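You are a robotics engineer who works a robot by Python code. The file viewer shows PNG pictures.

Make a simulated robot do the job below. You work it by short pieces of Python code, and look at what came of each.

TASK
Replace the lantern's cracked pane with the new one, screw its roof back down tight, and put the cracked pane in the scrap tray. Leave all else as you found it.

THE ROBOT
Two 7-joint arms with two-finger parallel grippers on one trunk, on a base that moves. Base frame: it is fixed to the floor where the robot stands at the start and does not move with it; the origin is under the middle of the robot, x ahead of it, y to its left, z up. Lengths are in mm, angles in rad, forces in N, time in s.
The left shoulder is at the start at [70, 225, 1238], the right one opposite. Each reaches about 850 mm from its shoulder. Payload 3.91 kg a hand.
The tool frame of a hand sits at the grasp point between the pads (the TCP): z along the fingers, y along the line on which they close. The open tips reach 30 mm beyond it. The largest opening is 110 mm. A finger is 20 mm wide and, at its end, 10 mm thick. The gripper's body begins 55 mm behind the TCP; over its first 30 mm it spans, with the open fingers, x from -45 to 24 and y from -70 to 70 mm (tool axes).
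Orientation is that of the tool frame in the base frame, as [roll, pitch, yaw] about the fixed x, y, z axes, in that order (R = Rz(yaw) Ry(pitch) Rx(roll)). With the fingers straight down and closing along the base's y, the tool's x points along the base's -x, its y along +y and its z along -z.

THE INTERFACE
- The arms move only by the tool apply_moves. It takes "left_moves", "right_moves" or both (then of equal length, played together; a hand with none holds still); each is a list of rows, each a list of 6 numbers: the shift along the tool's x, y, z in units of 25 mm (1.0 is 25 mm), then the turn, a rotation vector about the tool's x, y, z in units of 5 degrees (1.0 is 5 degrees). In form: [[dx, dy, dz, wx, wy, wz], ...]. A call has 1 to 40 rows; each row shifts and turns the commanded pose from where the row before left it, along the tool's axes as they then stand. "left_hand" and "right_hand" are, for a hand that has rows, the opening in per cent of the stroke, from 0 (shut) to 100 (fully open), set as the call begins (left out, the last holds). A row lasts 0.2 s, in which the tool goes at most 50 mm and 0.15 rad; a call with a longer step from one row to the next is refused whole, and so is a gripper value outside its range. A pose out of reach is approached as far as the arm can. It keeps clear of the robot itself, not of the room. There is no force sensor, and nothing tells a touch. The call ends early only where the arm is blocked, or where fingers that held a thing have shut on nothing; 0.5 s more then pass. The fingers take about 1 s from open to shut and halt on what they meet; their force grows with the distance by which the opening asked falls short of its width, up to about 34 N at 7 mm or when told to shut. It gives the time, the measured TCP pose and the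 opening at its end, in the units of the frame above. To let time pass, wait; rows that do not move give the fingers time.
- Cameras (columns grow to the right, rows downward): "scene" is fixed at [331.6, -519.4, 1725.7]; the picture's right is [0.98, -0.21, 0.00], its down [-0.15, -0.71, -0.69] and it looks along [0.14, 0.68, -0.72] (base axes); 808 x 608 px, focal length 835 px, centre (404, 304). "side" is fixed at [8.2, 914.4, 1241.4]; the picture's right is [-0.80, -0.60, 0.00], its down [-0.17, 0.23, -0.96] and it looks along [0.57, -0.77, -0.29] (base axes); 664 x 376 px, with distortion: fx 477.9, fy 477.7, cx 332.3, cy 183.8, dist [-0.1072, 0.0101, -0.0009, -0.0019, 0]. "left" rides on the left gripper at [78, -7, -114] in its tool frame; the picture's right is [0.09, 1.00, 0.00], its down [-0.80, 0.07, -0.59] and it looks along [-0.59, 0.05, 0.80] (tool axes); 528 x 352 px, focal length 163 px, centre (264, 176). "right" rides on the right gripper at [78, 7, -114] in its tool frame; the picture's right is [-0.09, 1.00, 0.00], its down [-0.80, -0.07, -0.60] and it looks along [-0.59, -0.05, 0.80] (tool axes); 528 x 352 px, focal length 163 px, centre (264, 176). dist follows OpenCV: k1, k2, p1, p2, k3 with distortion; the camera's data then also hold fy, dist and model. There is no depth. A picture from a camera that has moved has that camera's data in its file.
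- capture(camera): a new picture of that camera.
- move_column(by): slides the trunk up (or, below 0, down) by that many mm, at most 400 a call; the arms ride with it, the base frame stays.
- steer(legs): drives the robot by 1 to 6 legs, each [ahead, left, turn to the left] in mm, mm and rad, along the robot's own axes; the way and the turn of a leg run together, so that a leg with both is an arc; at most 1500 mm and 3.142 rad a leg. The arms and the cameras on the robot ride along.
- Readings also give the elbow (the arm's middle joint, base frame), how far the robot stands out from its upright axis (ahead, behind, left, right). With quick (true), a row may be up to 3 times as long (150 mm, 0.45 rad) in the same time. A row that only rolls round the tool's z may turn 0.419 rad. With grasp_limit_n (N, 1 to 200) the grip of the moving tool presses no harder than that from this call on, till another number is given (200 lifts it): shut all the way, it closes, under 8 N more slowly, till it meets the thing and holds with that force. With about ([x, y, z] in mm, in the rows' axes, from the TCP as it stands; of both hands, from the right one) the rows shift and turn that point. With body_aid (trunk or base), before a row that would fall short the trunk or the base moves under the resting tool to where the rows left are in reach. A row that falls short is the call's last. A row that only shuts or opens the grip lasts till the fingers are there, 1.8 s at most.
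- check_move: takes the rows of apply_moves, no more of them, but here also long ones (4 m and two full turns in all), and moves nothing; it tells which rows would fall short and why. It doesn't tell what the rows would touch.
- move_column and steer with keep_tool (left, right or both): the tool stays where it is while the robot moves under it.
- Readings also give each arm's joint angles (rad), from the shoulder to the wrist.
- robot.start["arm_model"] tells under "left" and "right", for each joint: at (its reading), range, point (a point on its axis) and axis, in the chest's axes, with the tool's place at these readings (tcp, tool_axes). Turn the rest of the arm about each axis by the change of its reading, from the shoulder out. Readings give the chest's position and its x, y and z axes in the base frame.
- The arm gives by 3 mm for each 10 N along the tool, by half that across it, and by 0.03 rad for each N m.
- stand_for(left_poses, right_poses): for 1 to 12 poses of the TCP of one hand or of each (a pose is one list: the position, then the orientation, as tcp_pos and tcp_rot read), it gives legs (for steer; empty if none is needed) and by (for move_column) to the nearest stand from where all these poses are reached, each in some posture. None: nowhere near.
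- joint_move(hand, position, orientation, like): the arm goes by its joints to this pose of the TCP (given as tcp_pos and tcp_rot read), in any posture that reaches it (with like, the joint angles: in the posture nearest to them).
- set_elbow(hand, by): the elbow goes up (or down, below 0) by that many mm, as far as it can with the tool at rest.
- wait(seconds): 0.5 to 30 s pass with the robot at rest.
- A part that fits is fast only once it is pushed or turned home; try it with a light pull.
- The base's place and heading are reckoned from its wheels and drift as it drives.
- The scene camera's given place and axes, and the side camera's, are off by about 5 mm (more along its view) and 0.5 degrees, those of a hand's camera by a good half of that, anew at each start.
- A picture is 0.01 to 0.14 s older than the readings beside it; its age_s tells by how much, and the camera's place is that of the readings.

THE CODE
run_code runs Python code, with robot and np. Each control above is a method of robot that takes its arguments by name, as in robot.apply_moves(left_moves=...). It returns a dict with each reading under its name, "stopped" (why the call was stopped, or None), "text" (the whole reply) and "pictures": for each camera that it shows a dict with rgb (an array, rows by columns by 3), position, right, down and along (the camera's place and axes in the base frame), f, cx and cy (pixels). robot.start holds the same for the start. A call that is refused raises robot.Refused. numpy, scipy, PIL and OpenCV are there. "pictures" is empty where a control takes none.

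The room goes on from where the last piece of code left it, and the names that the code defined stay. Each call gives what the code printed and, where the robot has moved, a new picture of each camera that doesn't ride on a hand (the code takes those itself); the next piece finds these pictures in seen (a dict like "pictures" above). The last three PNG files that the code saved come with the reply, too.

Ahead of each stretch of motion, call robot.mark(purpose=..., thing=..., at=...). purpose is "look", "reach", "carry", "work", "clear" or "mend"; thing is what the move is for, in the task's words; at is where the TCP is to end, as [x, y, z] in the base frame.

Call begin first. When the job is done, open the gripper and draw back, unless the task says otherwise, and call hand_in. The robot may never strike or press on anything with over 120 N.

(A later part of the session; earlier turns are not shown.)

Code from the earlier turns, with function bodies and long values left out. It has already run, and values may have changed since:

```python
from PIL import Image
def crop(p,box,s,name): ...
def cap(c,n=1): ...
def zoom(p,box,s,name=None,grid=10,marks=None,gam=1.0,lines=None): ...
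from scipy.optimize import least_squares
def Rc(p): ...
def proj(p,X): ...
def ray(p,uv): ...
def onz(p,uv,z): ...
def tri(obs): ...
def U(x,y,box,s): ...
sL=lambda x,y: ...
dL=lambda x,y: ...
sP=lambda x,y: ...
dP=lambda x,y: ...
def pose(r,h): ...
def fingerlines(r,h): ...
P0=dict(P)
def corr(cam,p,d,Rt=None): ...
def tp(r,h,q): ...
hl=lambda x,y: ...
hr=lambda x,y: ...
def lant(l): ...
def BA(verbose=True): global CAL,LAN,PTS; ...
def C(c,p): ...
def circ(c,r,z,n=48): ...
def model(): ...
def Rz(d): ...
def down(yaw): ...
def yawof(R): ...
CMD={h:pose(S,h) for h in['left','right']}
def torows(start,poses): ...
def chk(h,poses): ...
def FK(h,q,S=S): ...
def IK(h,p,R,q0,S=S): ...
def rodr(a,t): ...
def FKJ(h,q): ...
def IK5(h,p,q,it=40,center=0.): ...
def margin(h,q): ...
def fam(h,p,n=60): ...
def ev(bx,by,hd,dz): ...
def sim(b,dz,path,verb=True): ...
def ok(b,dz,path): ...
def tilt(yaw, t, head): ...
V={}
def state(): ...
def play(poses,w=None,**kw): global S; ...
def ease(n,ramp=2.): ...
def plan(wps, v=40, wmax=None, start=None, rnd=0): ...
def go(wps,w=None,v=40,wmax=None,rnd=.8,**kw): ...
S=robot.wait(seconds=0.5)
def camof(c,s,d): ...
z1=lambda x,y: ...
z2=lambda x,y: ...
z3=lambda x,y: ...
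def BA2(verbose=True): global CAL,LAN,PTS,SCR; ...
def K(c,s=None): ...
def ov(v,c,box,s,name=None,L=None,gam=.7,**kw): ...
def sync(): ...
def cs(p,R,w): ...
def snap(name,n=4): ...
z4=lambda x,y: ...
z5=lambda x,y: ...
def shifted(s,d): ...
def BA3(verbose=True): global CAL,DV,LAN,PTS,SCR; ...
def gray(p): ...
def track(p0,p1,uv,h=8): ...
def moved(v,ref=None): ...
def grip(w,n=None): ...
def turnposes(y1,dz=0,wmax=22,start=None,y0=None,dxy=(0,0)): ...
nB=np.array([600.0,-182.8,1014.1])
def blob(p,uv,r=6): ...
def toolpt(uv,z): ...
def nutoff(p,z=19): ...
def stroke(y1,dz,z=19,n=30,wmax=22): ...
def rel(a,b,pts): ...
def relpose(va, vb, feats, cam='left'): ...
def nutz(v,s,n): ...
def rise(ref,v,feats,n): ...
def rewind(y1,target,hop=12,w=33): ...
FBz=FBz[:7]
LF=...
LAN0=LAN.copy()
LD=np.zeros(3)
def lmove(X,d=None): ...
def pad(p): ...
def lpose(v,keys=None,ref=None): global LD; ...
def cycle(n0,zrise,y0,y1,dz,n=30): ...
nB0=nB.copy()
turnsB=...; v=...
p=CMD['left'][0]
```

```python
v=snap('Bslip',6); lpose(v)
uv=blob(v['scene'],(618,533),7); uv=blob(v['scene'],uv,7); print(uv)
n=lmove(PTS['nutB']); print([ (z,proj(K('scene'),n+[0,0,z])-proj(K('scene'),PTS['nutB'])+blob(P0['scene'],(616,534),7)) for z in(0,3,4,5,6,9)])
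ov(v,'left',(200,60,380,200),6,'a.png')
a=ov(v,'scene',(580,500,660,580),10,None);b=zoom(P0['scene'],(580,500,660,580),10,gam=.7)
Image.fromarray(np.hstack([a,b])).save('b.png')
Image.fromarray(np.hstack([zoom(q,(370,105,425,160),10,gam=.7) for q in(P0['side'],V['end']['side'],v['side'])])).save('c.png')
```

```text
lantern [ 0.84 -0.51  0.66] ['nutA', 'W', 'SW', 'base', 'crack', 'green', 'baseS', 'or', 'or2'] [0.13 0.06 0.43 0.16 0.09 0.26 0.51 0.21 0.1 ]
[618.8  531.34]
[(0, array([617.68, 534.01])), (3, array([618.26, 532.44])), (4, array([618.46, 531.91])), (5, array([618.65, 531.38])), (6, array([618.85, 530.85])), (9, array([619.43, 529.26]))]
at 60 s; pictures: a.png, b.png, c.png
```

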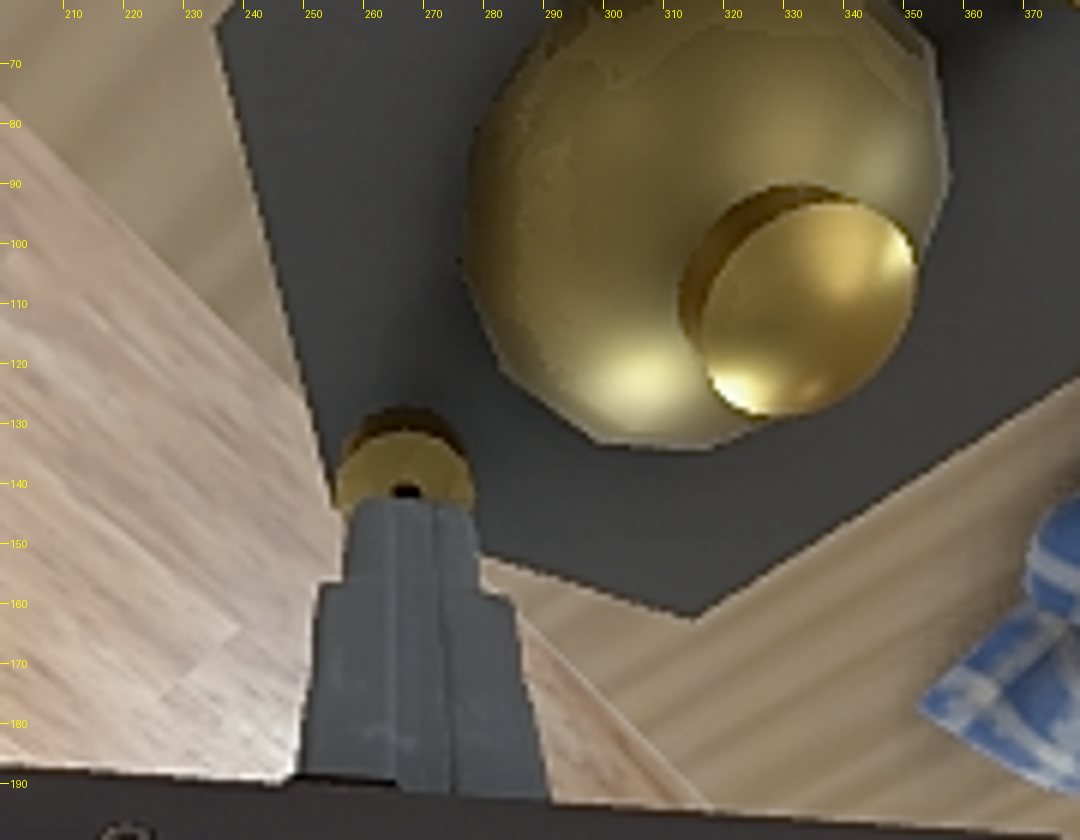

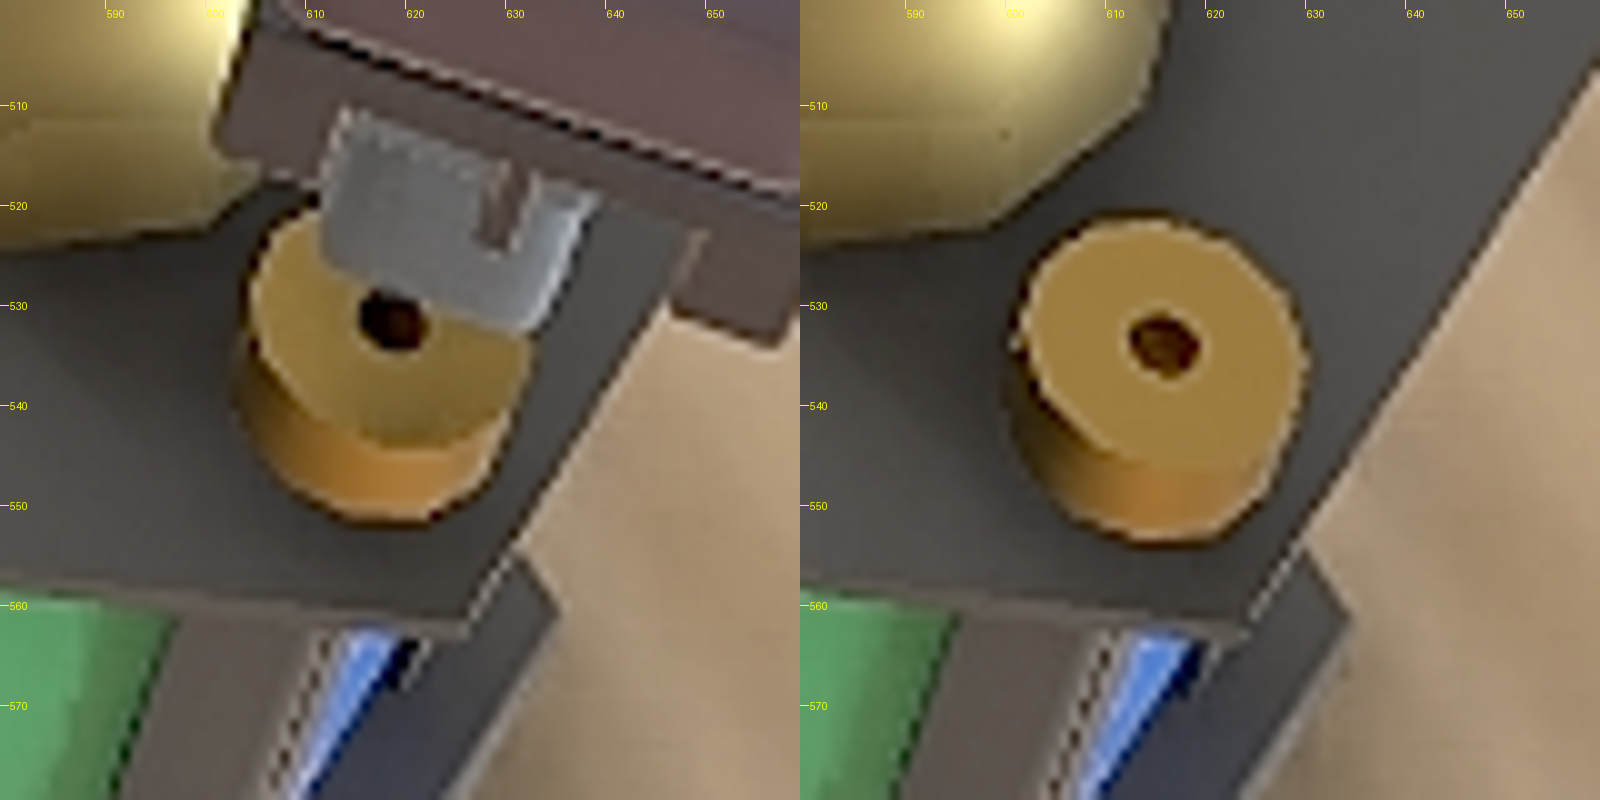

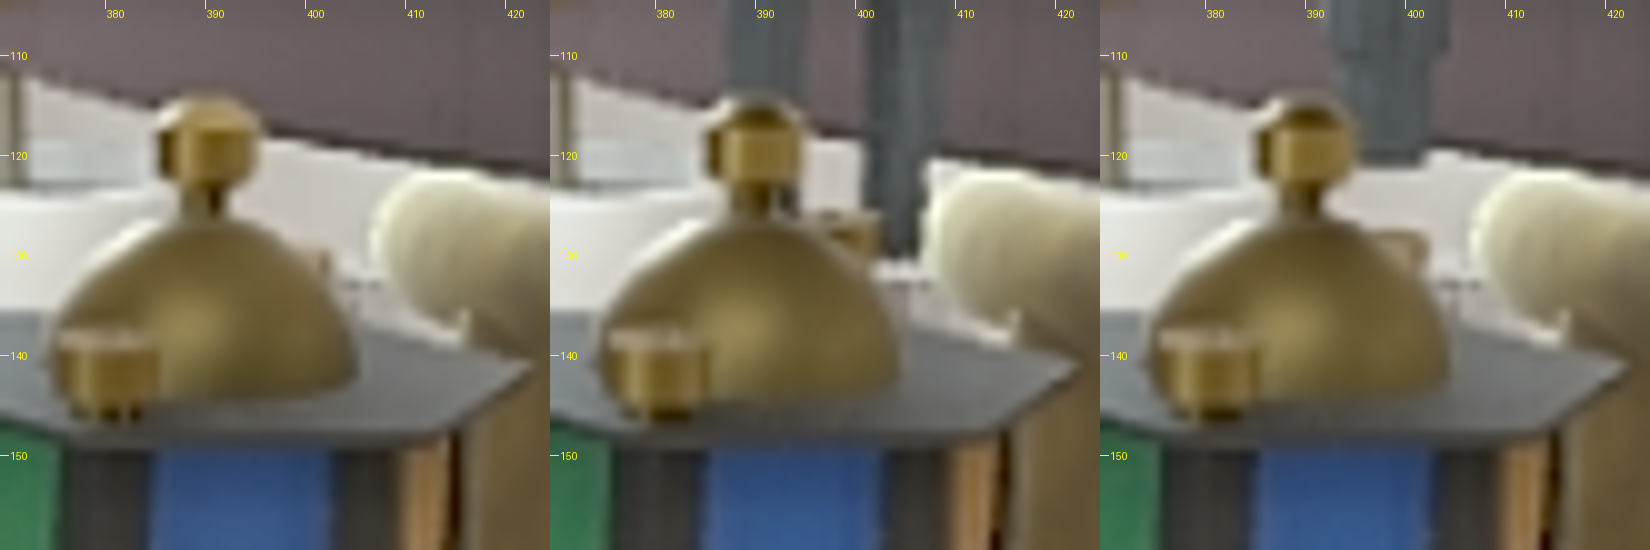

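```python
robot.mark(purpose='mend',thing="the first nut, which slid out of the fingers",at=[602,-183,1037])
# keep my command frame: readings run about (1.7,-0.8,1.5) off it
BIAS=np.array([1.7,-.8,1.5])
def resync():
    p,R=pose(S,'left'); CMD['left']=(p-BIAS,R)
resync()
p,R=CMD['left']; tgt=lmove(nB0)+[0,0,5+17.5]
ps=[(p+[0,0,-3],down(320)),(np.r_[tgt[:2],p[2]-10],down(311.7))]
ps+=[(ps[-1][0],down(y)) for y in np.linspace(311.7,66.6,12)[1:]]
q=ps[-1][0]; ps+=[(q+(tgt-q)*f,down(y)) for f,y in((.4,58.3),(.8,50),(1,45))]
play(ps,34)
v=snap('tmp',4); lpose(v); print(nutoff(v['left'],17.5))
ov(v,'left',(200,80,380,200),6,'a.png',[lmove(l) for l in model()])
```

```text
t 64.0 pos [ 602.9 -183.4 1036.6] yaw 44.61 zaxis [0.1  0.23] w 33.9 | err [ 1.31 -0.23  0.  ] [ 0.23 -0.1  -0.39] q [ 1.75 -0.15 -2.22  1.25 -0.96  0.36 -2.48] 
lantern [ 0.84 -0.37  0.77] ['nutA', 'W', 'SW', 'base', 'crack', 'green', 'baseS', 'or', 'or2'] [ 0.04  0.02  0.37  0.13  0.07  0.17 10.95  0.17  0.09]
[ 1.21  0.11 17.5 ]
at 64 s; pictures: scene, side, a.png
```

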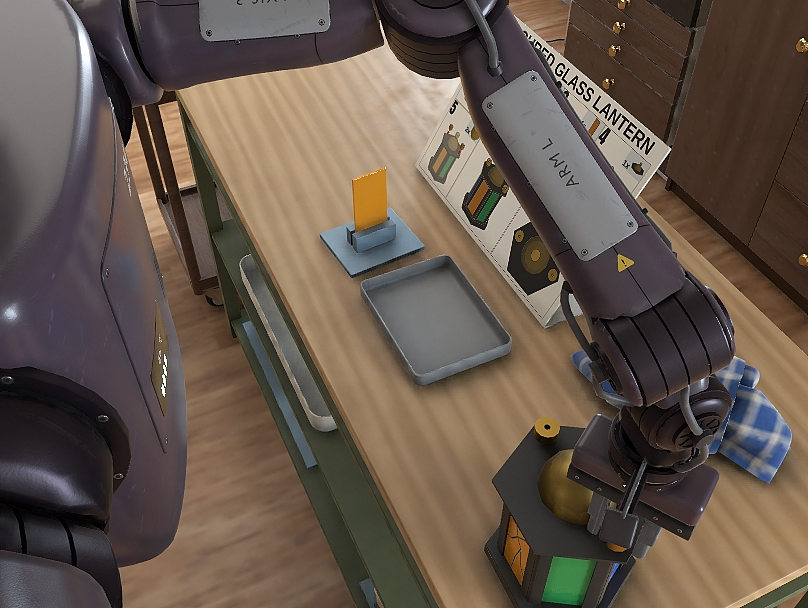

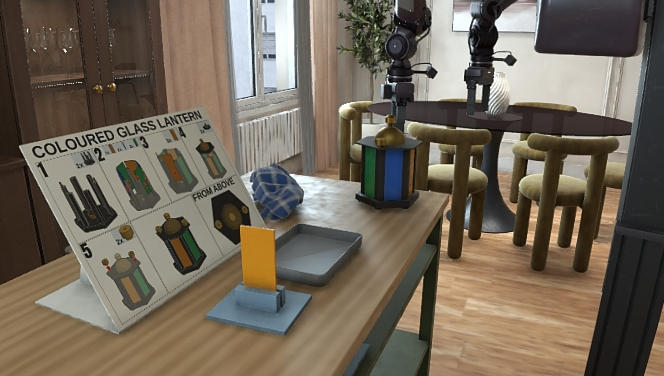

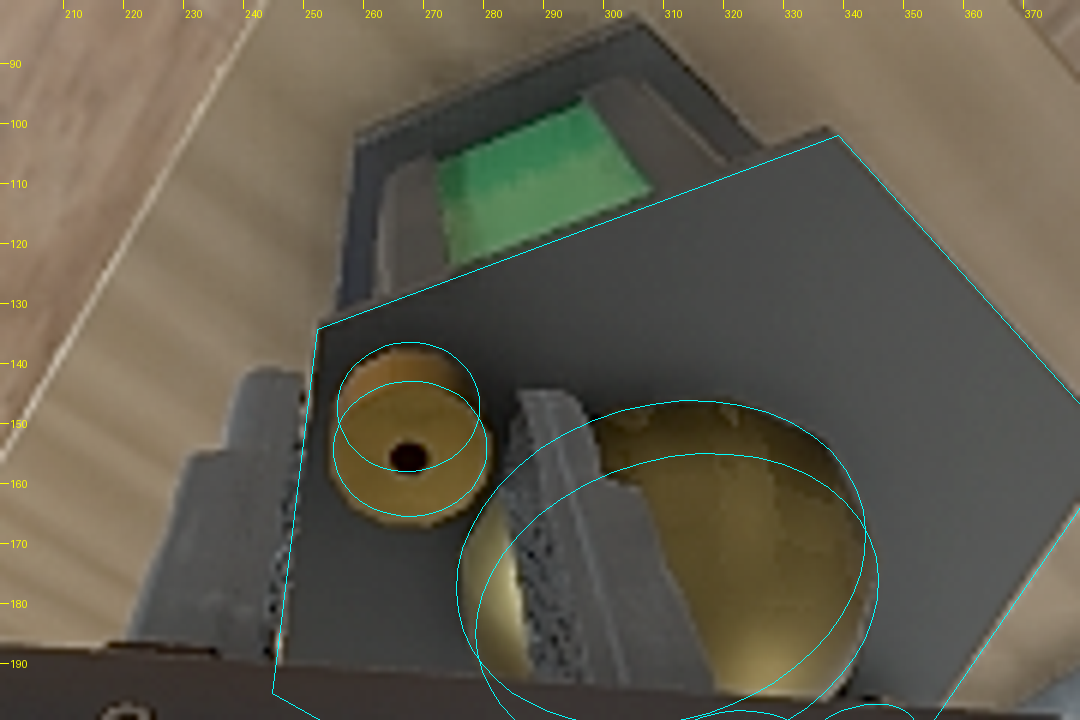

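```python
robot.mark(purpose='work',thing="unscrew the first nut of the lantern's roof",at=[602,-183,1039])
play([CMD['left']]+turnposes(325,2.3,dxy=(-.4,-.3)),0,grasp_limit_n=200)
v=snap('B9'); lpose(v); r=rise(V['B5'],v,FBz,nB0)+.75; print(r,blob(v['left'],(267.5,156.5)))
ov(v,'left',(200,60,380,200),6,'a.png')
Image.fromarray(np.hstack([zoom(q,(370,105,425,160),10,gam=.7) for q in(P0['side'],V['end']['side'],v['side'])])).save('c.png')
```

```text
t 68.0 pos [ 603.6 -185.1 1040.1] yaw 324.61 zaxis [ 0.07 -0.01] w 24.6 | err [ 2.41 -1.63  1.2 ] [-0.01 -0.07 -0.39] q [ 1.54 -0.07 -1.9   1.16 -1.25  0.1   2.19] 
lantern [ 0.96 -0.93  0.48] ['W', 'SW', 'base', 'green', 'baseS', 'or', 'or2'] [0.24 0.6  0.27 0.41 0.39 0.22 0.06]
hand shift [ 1.66 -0.9   5.11] [-0.11 -0.37 -1.12] 7 0.71 nut rise 3.33
4.078021263534083 [267.46 154.22]
at 68 s; pictures: scene, side, a.png, c.png
```

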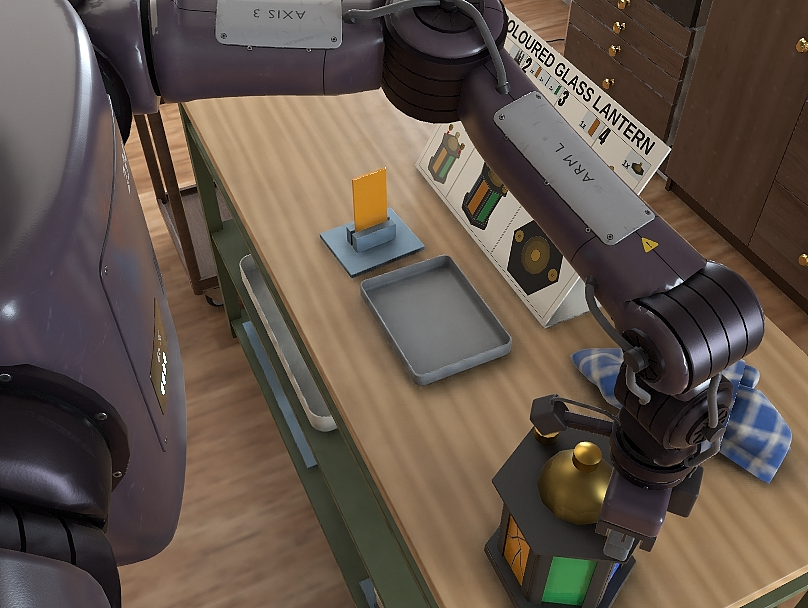

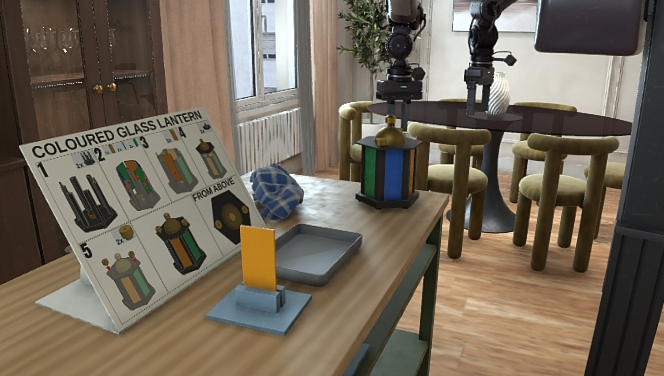

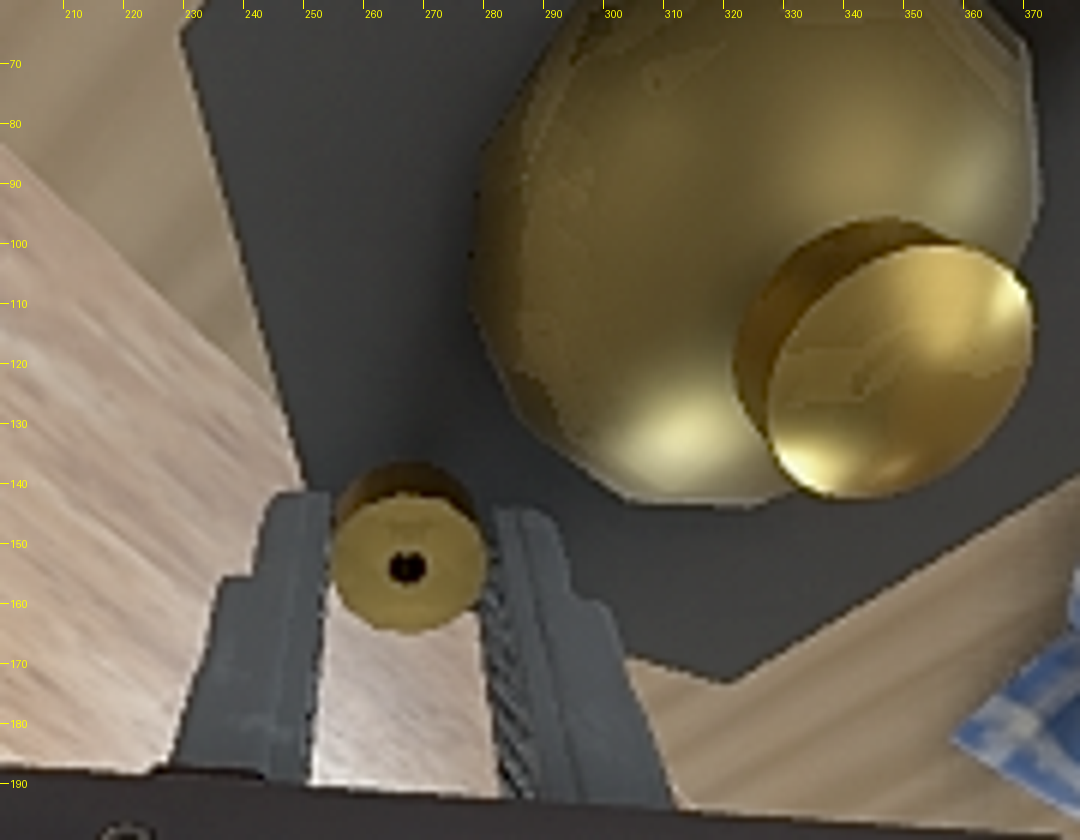

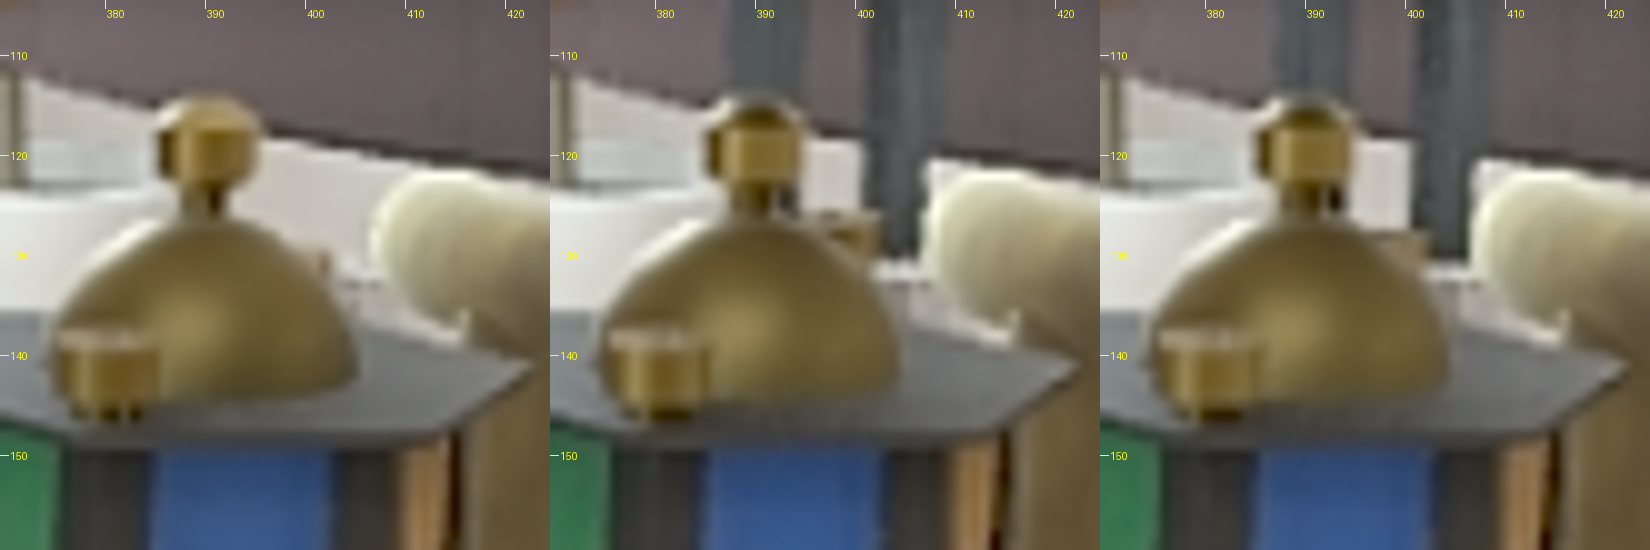

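```python
from scipy.ndimage import map_coordinates
def outline(p,k,c,zf,angs,r0=10,r1=16):
    a=p['rgb'].astype(float); Y=a[...,0]-a[...,2]; out=[]
    for t in angs:
        r=np.arange(r0,r1,.1); X=np.c_[c[0]+r*np.cos(t),c[1]+r*np.sin(t),np.full(len(r),zf)]; uv=proj(k,X)
        g=np.array([map_coordinates(a[...,ch],[uv[:,1],uv[:,0]],order=1) for ch in range(3)])
        d=np.linalg.norm(np.gradient(g,axis=1),axis=0); w=np.clip(d-.3*d.max(),0,None); out.append((w*r).sum()/w.sum())
    return np.array(out)
kt=K('left',cs([0,0,0],np.eye(3),0))
angs=np.radians(np.r_[np.arange(-60,61,2.),np.arange(120,241,2.)])
for nm in['B3','B4','B5','B6','B7','B7o','B8','end','tmp','B9']:
    p=V[nm]['left']; c=nutoff(p); r=outline(p,kt,c,19,angs); res={}
    for N in(12,14,16):
        A=np.c_[np.ones(len(angs)),np.cos(angs),np.sin(angs),np.cos(2*angs),np.cos(N*angs),np.sin(N*angs)]; x=np.linalg.lstsq(A,r,rcond=None)[0]
        res[N]=(round(float(np.hypot(x[4],x[5])),3),round(float(np.degrees(np.arctan2(x[5],x[4]))/N),1))
    print(nm,V[nm]['R']['left_width'],c[:2],x[:4],res)
Image.fromarray(np.vstack([np.hstack([ov(V[k],'left',(245,130,290,175),10,None) for k in r]) for r in(['B3','B5','B7','B8'],['B7o','end','tmp','B9'])])).save('a.png')
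for nm in['B1','B5','B7','B8','end','Bslip','B9']: print(nm,V[nm]['side']['rgb'][123:133,399,2],V[nm]['side']['rgb'][127:135,404,2])
```

```text
B3 24.7 [0.49 0.04] [13.45  0.3  -0.23 -0.89] {12: (0.338, -14.5), 14: (0.182, 10.5), 16: (0.192, 2.3)}
B4 24.7 [0.49 0.06] [13.18  0.1   0.1  -0.58] {12: (0.161, 13.6), 14: (0.056, -8.2), 16: (0.051, 1.3)}
B5 24.1 [-0.82  0.04] [12.94 -0.   -0.11 -0.38] {12: (0.124, -9.7), 14: (0.066, -1.9), 16: (0.095, -7.8)}
B6 33.1 [1.26 1.35] [13.21  0.14 -0.36 -0.65] {12: (0.112, 12.1), 14: (0.067, -8.6), 16: (0.065, -3.5)}
B7 25.0 [-0.56 -0.09] [12.82  0.11 -0.05 -0.27] {12: (0.08, -14.9), 14: (0.062, 4.9), 16: (0.01, 10.9)}
B7o 32.9 [0.57 0.88] [12.76  0.09 -0.04 -0.34] {12: (0.22, 10.9), 14: (0.1, -3.5), 16: (0.091, -5.1)}
B8 25.0 [ 0.67 -0.03] [13.01  0.03  0.   -0.52] {12: (0.142, 6.6), 14: (0.021, 8.5), 16: (0.191, -10.9)}
end 24.8 [-0.67  0.14] [13.13  0.15 -0.13 -0.58] {12: (0.057, -1.0), 14: (0.092, -4.0), 16: (0.127, -10.5)}
tmp 33.9 [0.36 0.22] [13.17  0.17 -0.26 -0.71] {12: (0.374, 10.6), 14: (0.063, 11.0), 16: (0.076, -3.6)}
B9 24.6 [ 2.19 -0.21] [12.77  0.05 -0.07 -0.5 ] {12: (0.129, -5.9), 14: (0.178, -6.9), 16: (0.151, -9.9)}
B1 [162 162 162 163 164 166 126  66  46  34] [166 165 164 175 183 146  98 122]
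B5 [166 167 169 168 171 164  84  52  40  29] [42 39 35 35 34 32 31 96]
B7 [167 167 169 168 171 147  63  53  40  29] [34 33 29 29 30 27 65 94]
B8 [168 171 172 172 171 109  75  58  45  33] [ 46  43  39  37  33  24  67 123]
end [167 167 161 101  63  14  39  63  49  34] [ 44  43  34  28 129 169  84  88]
Bslip [167 165 165 167 150  64  74  70  52  39] [166 164 168 181 188 152  98 131]
B9 [168 171 173 176 159  59  63  60  46  33] [ 47  43  38  28  97 157  87  88]
at 68 s; pictures: a.png
```

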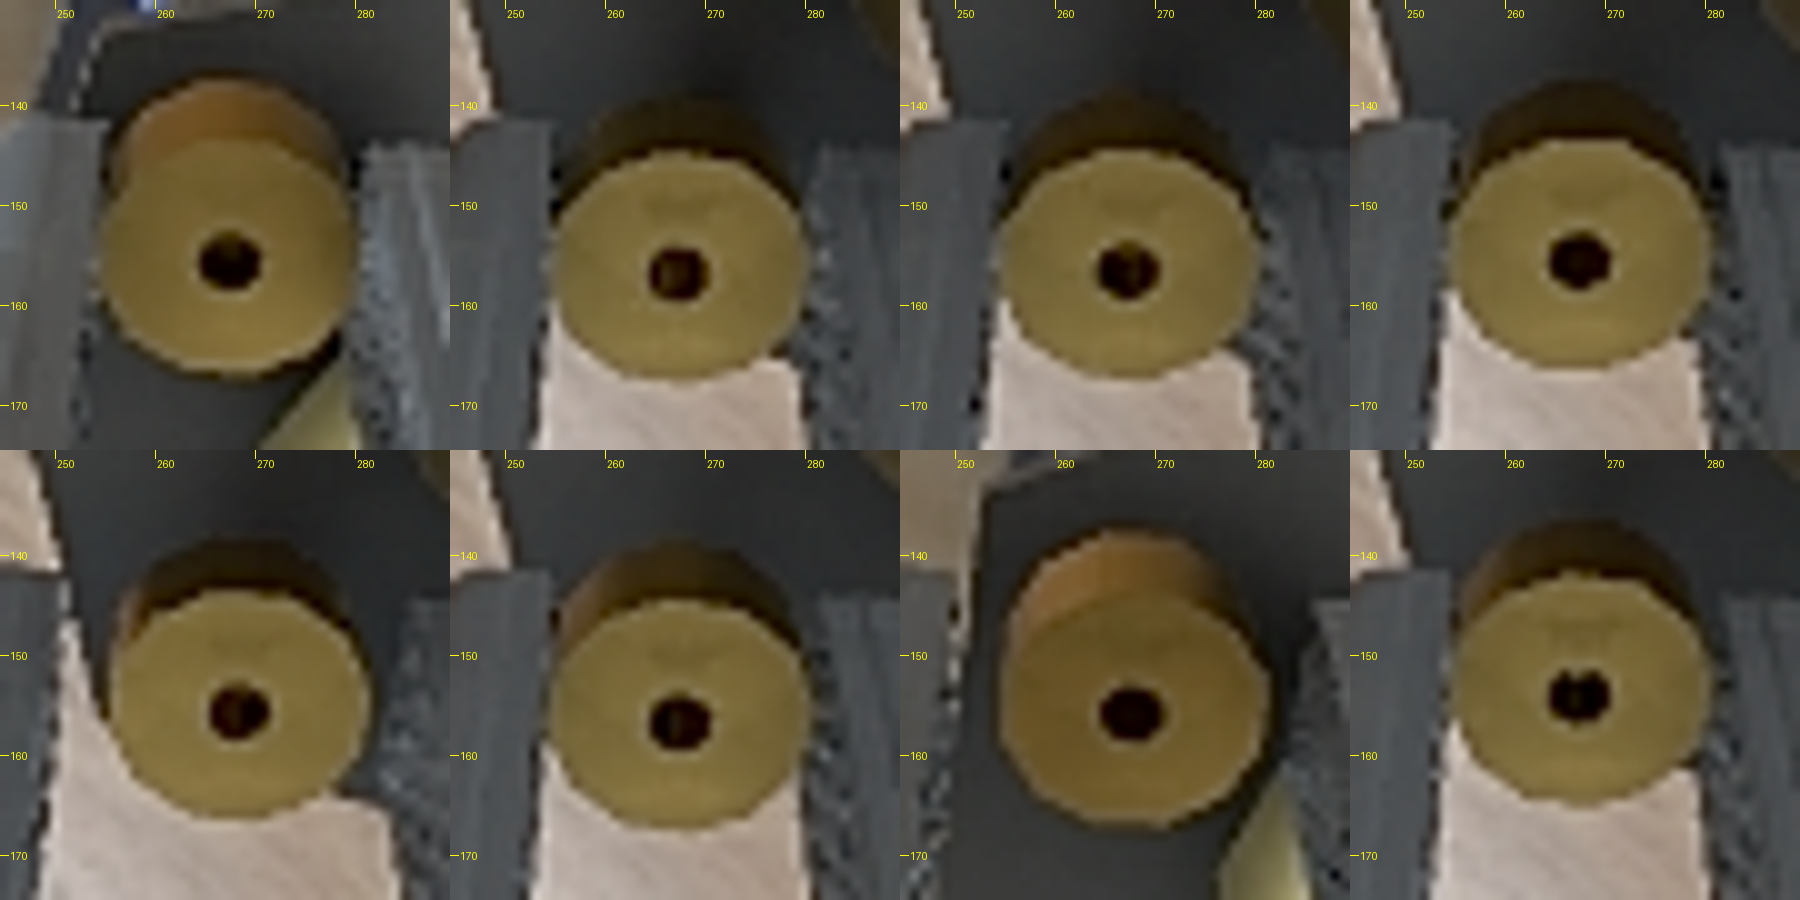

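```python
def chknut(nm):
    v=snap(nm,6); lpose(v); r=rise(V['B5'],v,FBz,nB0)+.75; print('rise',r,blob(v['left'],blob(v['left'],(267.5,155),7)),v['side']['rgb'][121:133,399,2]); return v
p,R=CMD['left']
play([(p+[0,0,1.2],R),(p+[0,0,2.5],R)])
v=chknut('B10')
```

```text
t 68.5 pos [ 603.6 -185.1 1040.1] yaw 324.67 zaxis [-0.01 -0.11] w 25.1 | err [ 2.41 -1.63 -1.3 ] [-0.11  0.01 -0.33] q [ 1.54 -0.06 -1.9   1.16 -1.25  0.1   2.19] 
lantern [ 0.93 -0.9   0.51] ['W', 'SW', 'base', 'crack', 'green', 'baseS', 'or', 'or2'] [0.21 0.58 0.34 0.23 0.42 0.45 0.23 0.06]
hand shift [ 1.66 -0.86  5.14] [-0.08 -0.23 -0.88] 7 0.90 nut rise 3.45
rise 4.195678341749613 [267.46 154.31] [170 168 170 172 173 175 158  60  62  60  46  34]
at 69 s; pictures: scene, side
```

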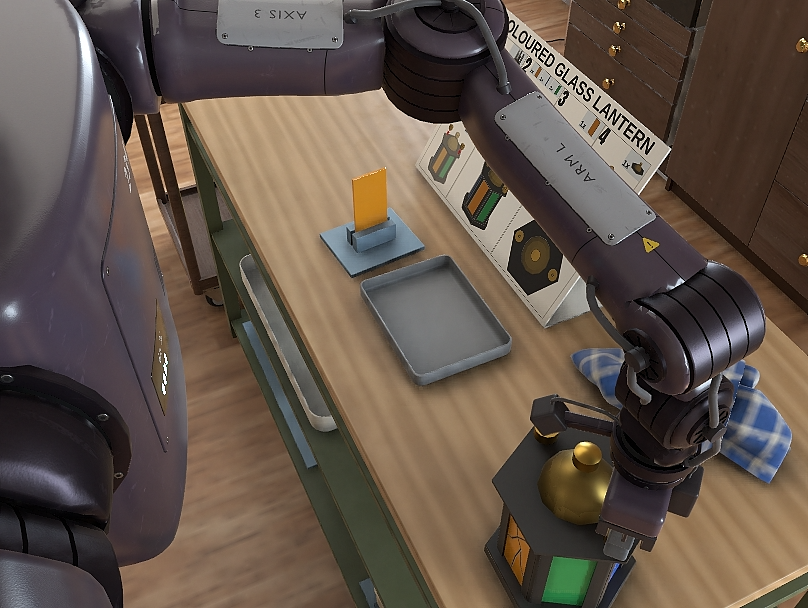

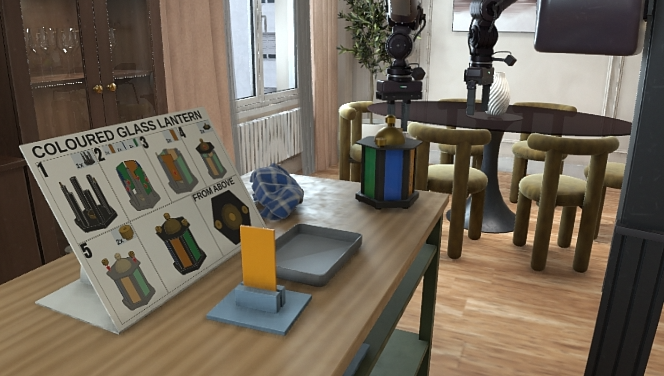

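```python
v=chknut('B11'); print(S['text'])
for k in['end','B10','B11']: print(k,[track(V['B9']['scene'],V[k]['scene'],uv,7).round(2).tolist() for uv in[(598,517),(649,547),(655,532)]],V[k]['left']['position'])
print(V['B9']['left']['position'],V['tmp']['left']['position'])
Image.fromarray(np.hstack([ov(V[k],'scene',(570,500,660,590),7,None) for k in('end','B9','B11')])).save('a.png')
p=cap('left',24); zoom(p,(240,125,295,180),18,'b.png',gam=.55)
```

```text
lantern [ 0.95 -0.94  0.48] ['W', 'SW', 'base', 'green', 'baseS', 'or', 'or2'] [0.23 0.6  0.34 0.41 0.41 0.23 0.05]
hand shift [ 1.66 -0.86  5.14] [-0.08 -0.24 -0.88] 7 0.88 nut rise 3.44
rise 4.189798529839095 [267.46 154.3 ] [170 167 169 171 172 175 158  59  62  60  47  34]
time_s: 68.5
left_tcp_pos: [603.6, -185.1, 1040.1]
left_tcp_rot: [-3.14, 0.001, 2.525]
left_width: 25.1
left_joint angles: [1.543, -0.063, -1.901, 1.162, -1.251, 0.101, 2.194]
left_elbow: [474.0, 65.3, 1391.3]
right_tcp_pos: [490.0, -462.6, 1069.2]
right_tcp_rot: [3.14, -0.003, -3.132]
right_width: 109.8
right_joint angles: [-0.799, 2.061, 0.351, 2.098, -0.969, 0.049, 2.393]
right_elbow: [302.6, -610.2, 1496.3]
left joints allow a turn about the tool's z of: [5.76, -0.873]
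trunk travel left (down, up): [-903.0, 37.0]
robot x, y, heading: [111.9, -126.5, 0.007]
stands out: [547.0, 265.0, 280.0, 571.0]
chest position: [114.9, -129.9, 1407.6]
chest axes: [[0.9999, 0.009, -0.0045], [-0.009, 1.0, 0.0028], [0.0046, -0.0027, 1.0]]
end [[1.28, -0.06, 0.74], [0.54, -1.12, 0.98], [0.68, -1.14, 0.98]] [ 532.4 -144.  1157.3]
B10 [[0.48, 0.18, 0.83], [0.49, 0.09, 0.98], [0.61, -0.15, 0.98]] [ 534.8 -143.8 1155.1]
B11 [[0.5, 0.17, 0.83], [0.49, 0.08, 0.98], [0.6, -0.15, 0.98]] [ 534.8 -143.8 1155.1]
[ 534.7 -143.6 1155. ] [ 551.7 -242.2 1151.8]
at 69 s; pictures: a.png, b.png
```

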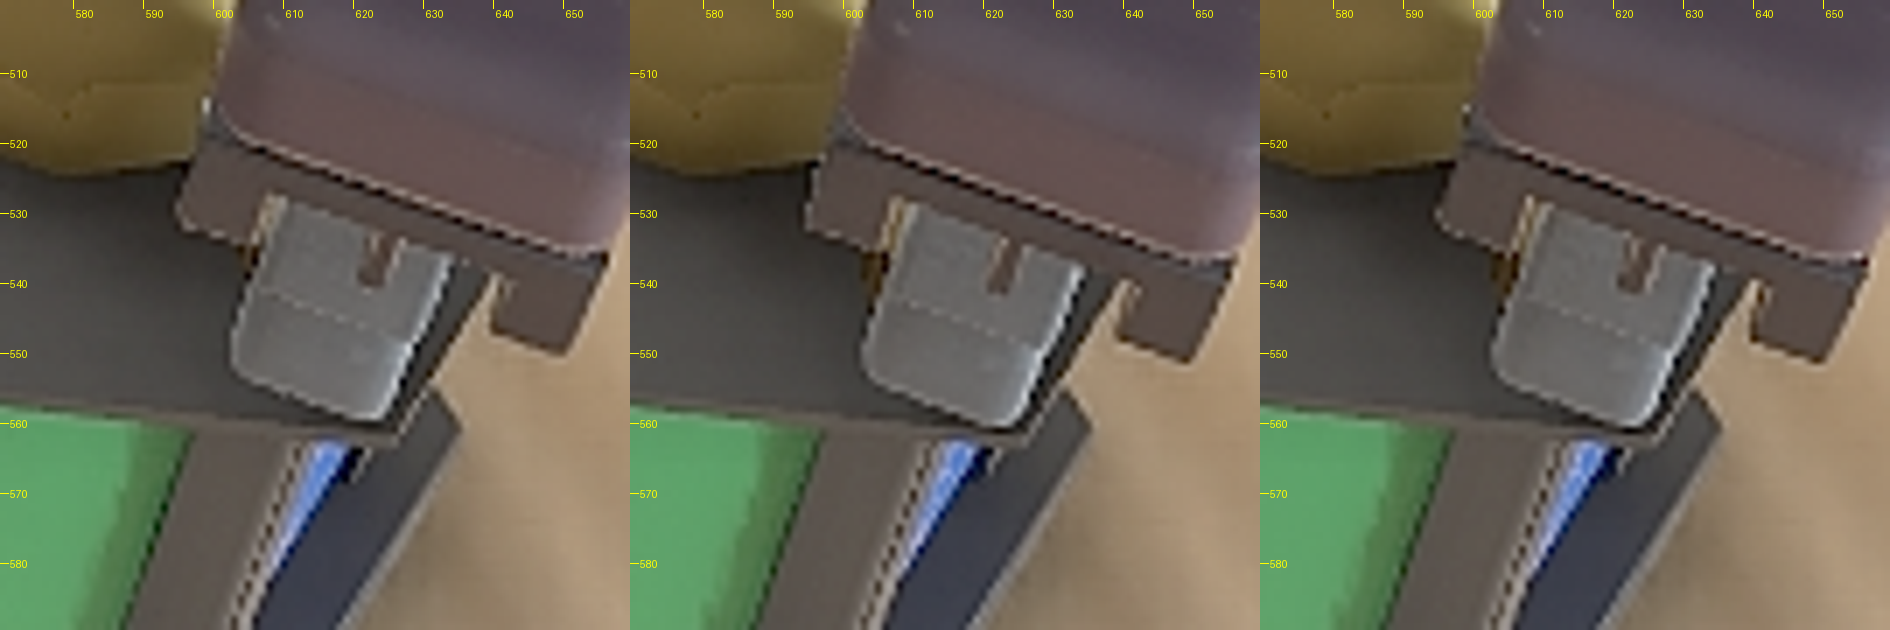

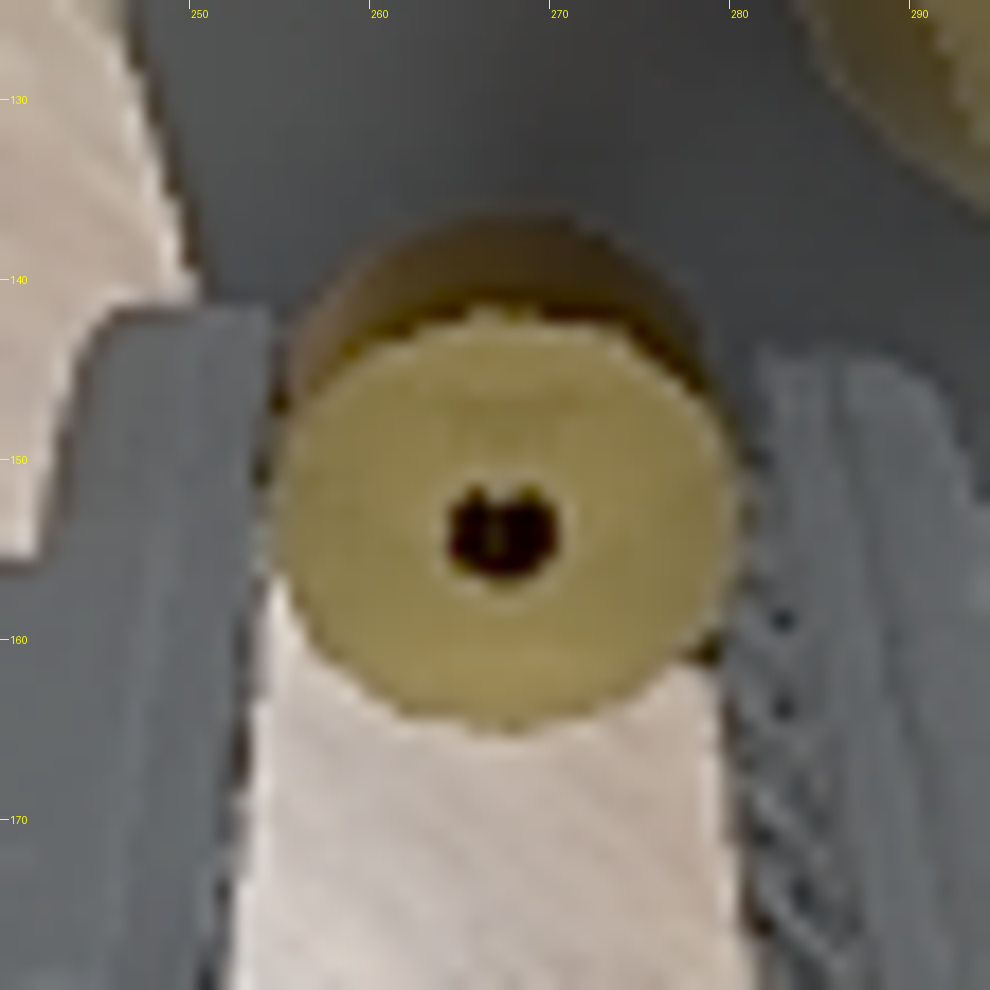

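```python
rewind(40,lmove(nB0)+[-.6,.3,4.2+17],hop=8)
v=snap('tmp2',4); lpose(v); o=nutoff(v['left'],17.5); print(o)
zg=S['left_tcp_pos'][2]-.9-(1014.1+4.2); o=nutoff(v['left'],zg); print('tool z of nut top',zg,o)
p,R=CMD['left']
if np.hypot(*o[:2])>1.5 or zg>19.5: play([(p+R@np.array([o[0],o[1],zg-17.5]),R)])
play([CMD['left']]+turnposes(215,2.0),0)
v=snap('B12',6); lpose(v); print(blob(V['tmp2']['left'],(267.5,156)),blob(v['left'],(267.5,156)),v['side']['rgb'][121:133,399,2])
ov(v,'left',(170,60,380,200),6,'a.png',[lmove(l) for l in model()])
ov(v,'scene',(570,490,670,590),8,'b.png',[circ(lmove(PTS['nutB']),13,1014.1+4.3)])
```

```text
t 72.8 pos [ 603.9 -184.6 1037.9] yaw 40.08 zaxis [0.15 0.  ] w 33.0 | err [ 3.   -1.26  2.6 ] [ 0.   -0.15  0.08] q [ 1.76 -0.17 -2.25  1.26 -0.93  0.38 -2.53] 
lantern [ 0.87 -0.42  0.83] ['nutA', 'W', 'SW', 'base', 'crack', 'green', 'baseS', 'or', 'or2'] [ 0.05  0.04  0.45  0.12  0.1   0.3  11.07  0.38  0.2 ]
[ 0.46  0.51 17.5 ]
tool z of nut top 18.699999999999932 [-0.22  0.6  18.7 ]
t 75.8 pos [ 602.7 -183.4 1038.8] yaw 215.29 zaxis [-0.43 -0.19] w 24.7 | err [ 1.8  -0.06  1.5 ] [-0.19  0.43  0.29] q [ 1.52 -0.07 -1.89  1.15 -1.26  0.09  0.27] 
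lantern [ 1.05 -0.64  0.97] ['nutA', 'W', 'SW', 'base', 'green', 'baseS', 'or', 'or2'] [ 0.08  0.07  0.28  0.12  0.3  11.15  0.37  0.12]
[268.04 156.64] [267.48 156.29] [48 40 38 45 45 45 42 38 63 82 59 38]
at 76 s; pictures: scene, side, a.png, b.png
```

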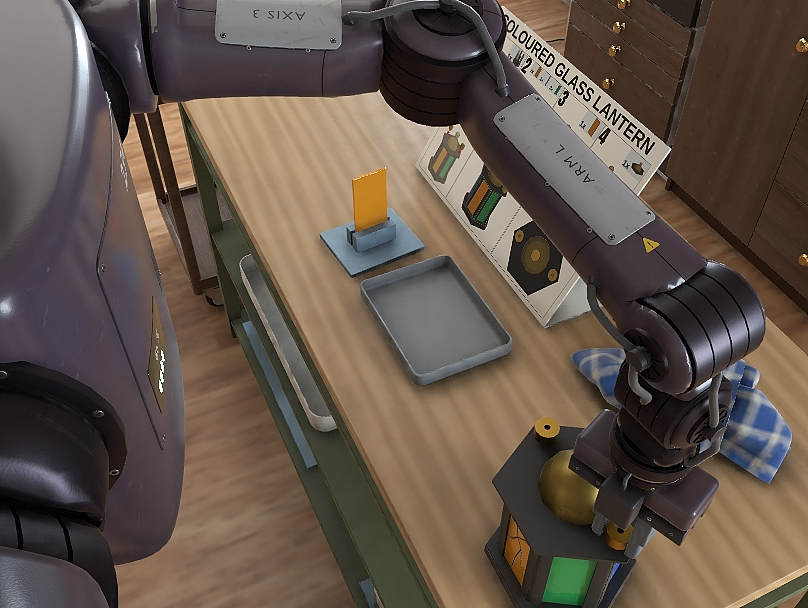

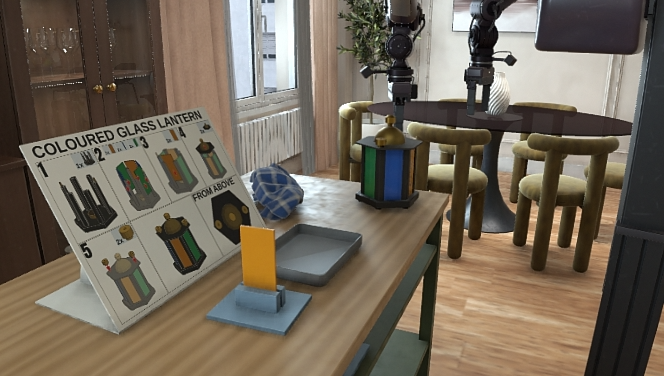

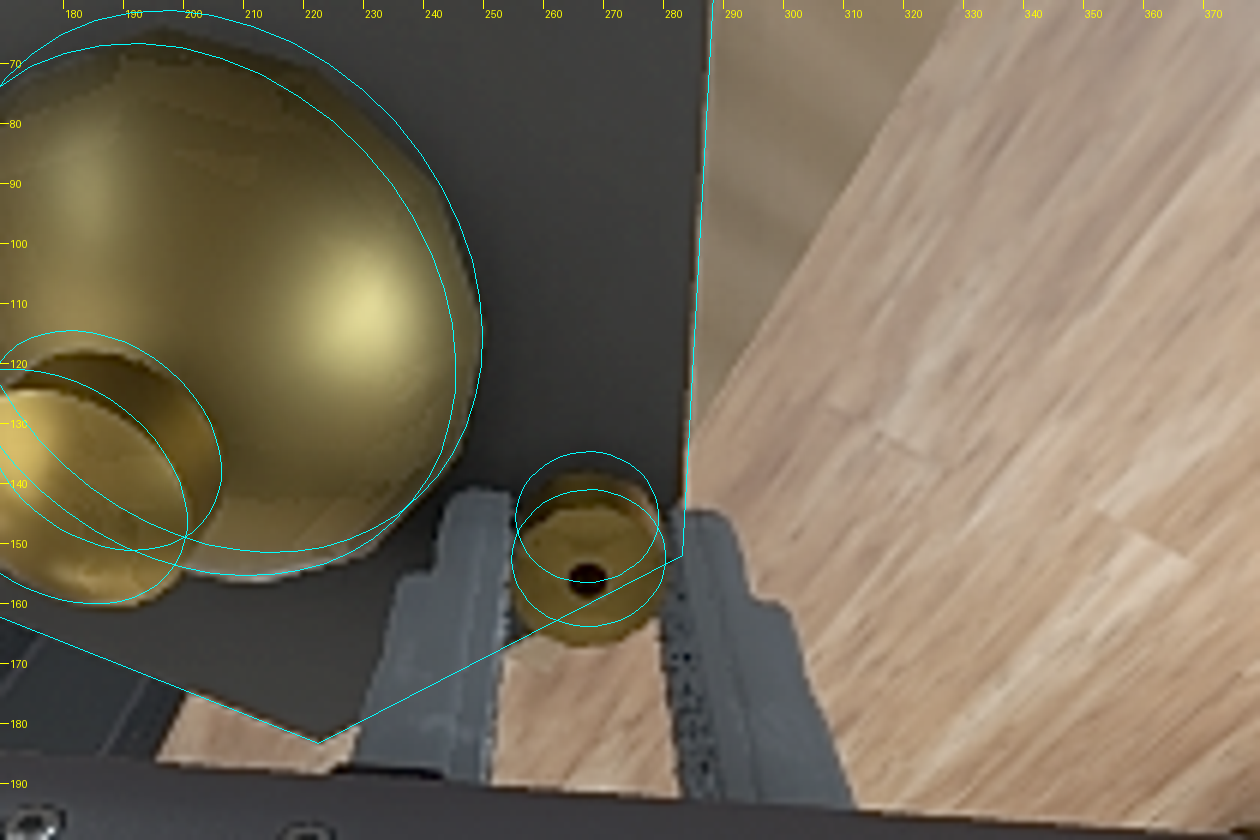

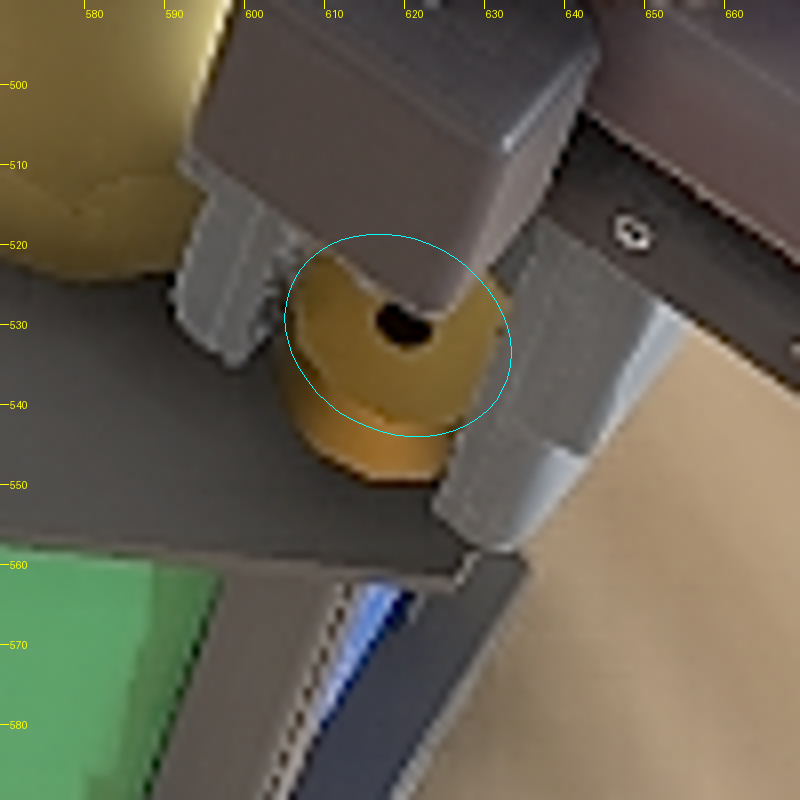

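```python
robot.mark(purpose='carry',thing="the first nut, off its stud and to the table",at=[475,25,877])
p,R=CMD['left']
play([(p+[0,0,6*s],down(215+65*s)) for s in np.arange(1,9)/8])
v=snap('B13',6); lpose(v); print(blob(v['left'],(267.5,156)),v['side']['rgb'][119:133,399,2])
ov(v,'left',(170,60,380,200),6,'a.png',[lmove(l) for l in model()])
Image.fromarray(np.hstack([zoom(q,(370,105,425,160),10,gam=.7) for q in(P0['side'],V['B12']['side'],v['side'])])).save('c.png')
```

```text
t 77.8 pos [ 604.1 -184.4 1043.4] yaw 279.98 zaxis [ 0.02 -0.29] w 24.7 | err [ 3.2  -1.06  0.1 ] [-0.29 -0.02 -0.02] q [ 1.57 -0.06 -1.93  1.18 -1.23  0.13  1.44] 
lantern [ 1.09 -0.92  0.71] ['nutA', 'W', 'SW', 'base', 'green', 'baseS', 'or', 'or2'] [0.45 0.11 0.26 0.21 0.48 0.45 0.35 0.12]
[267.51 156.24] [161 172 166 164 163 159 130  95   7  17  43  69  51  33]
at 78 s; pictures: scene, side, a.png, c.png
```

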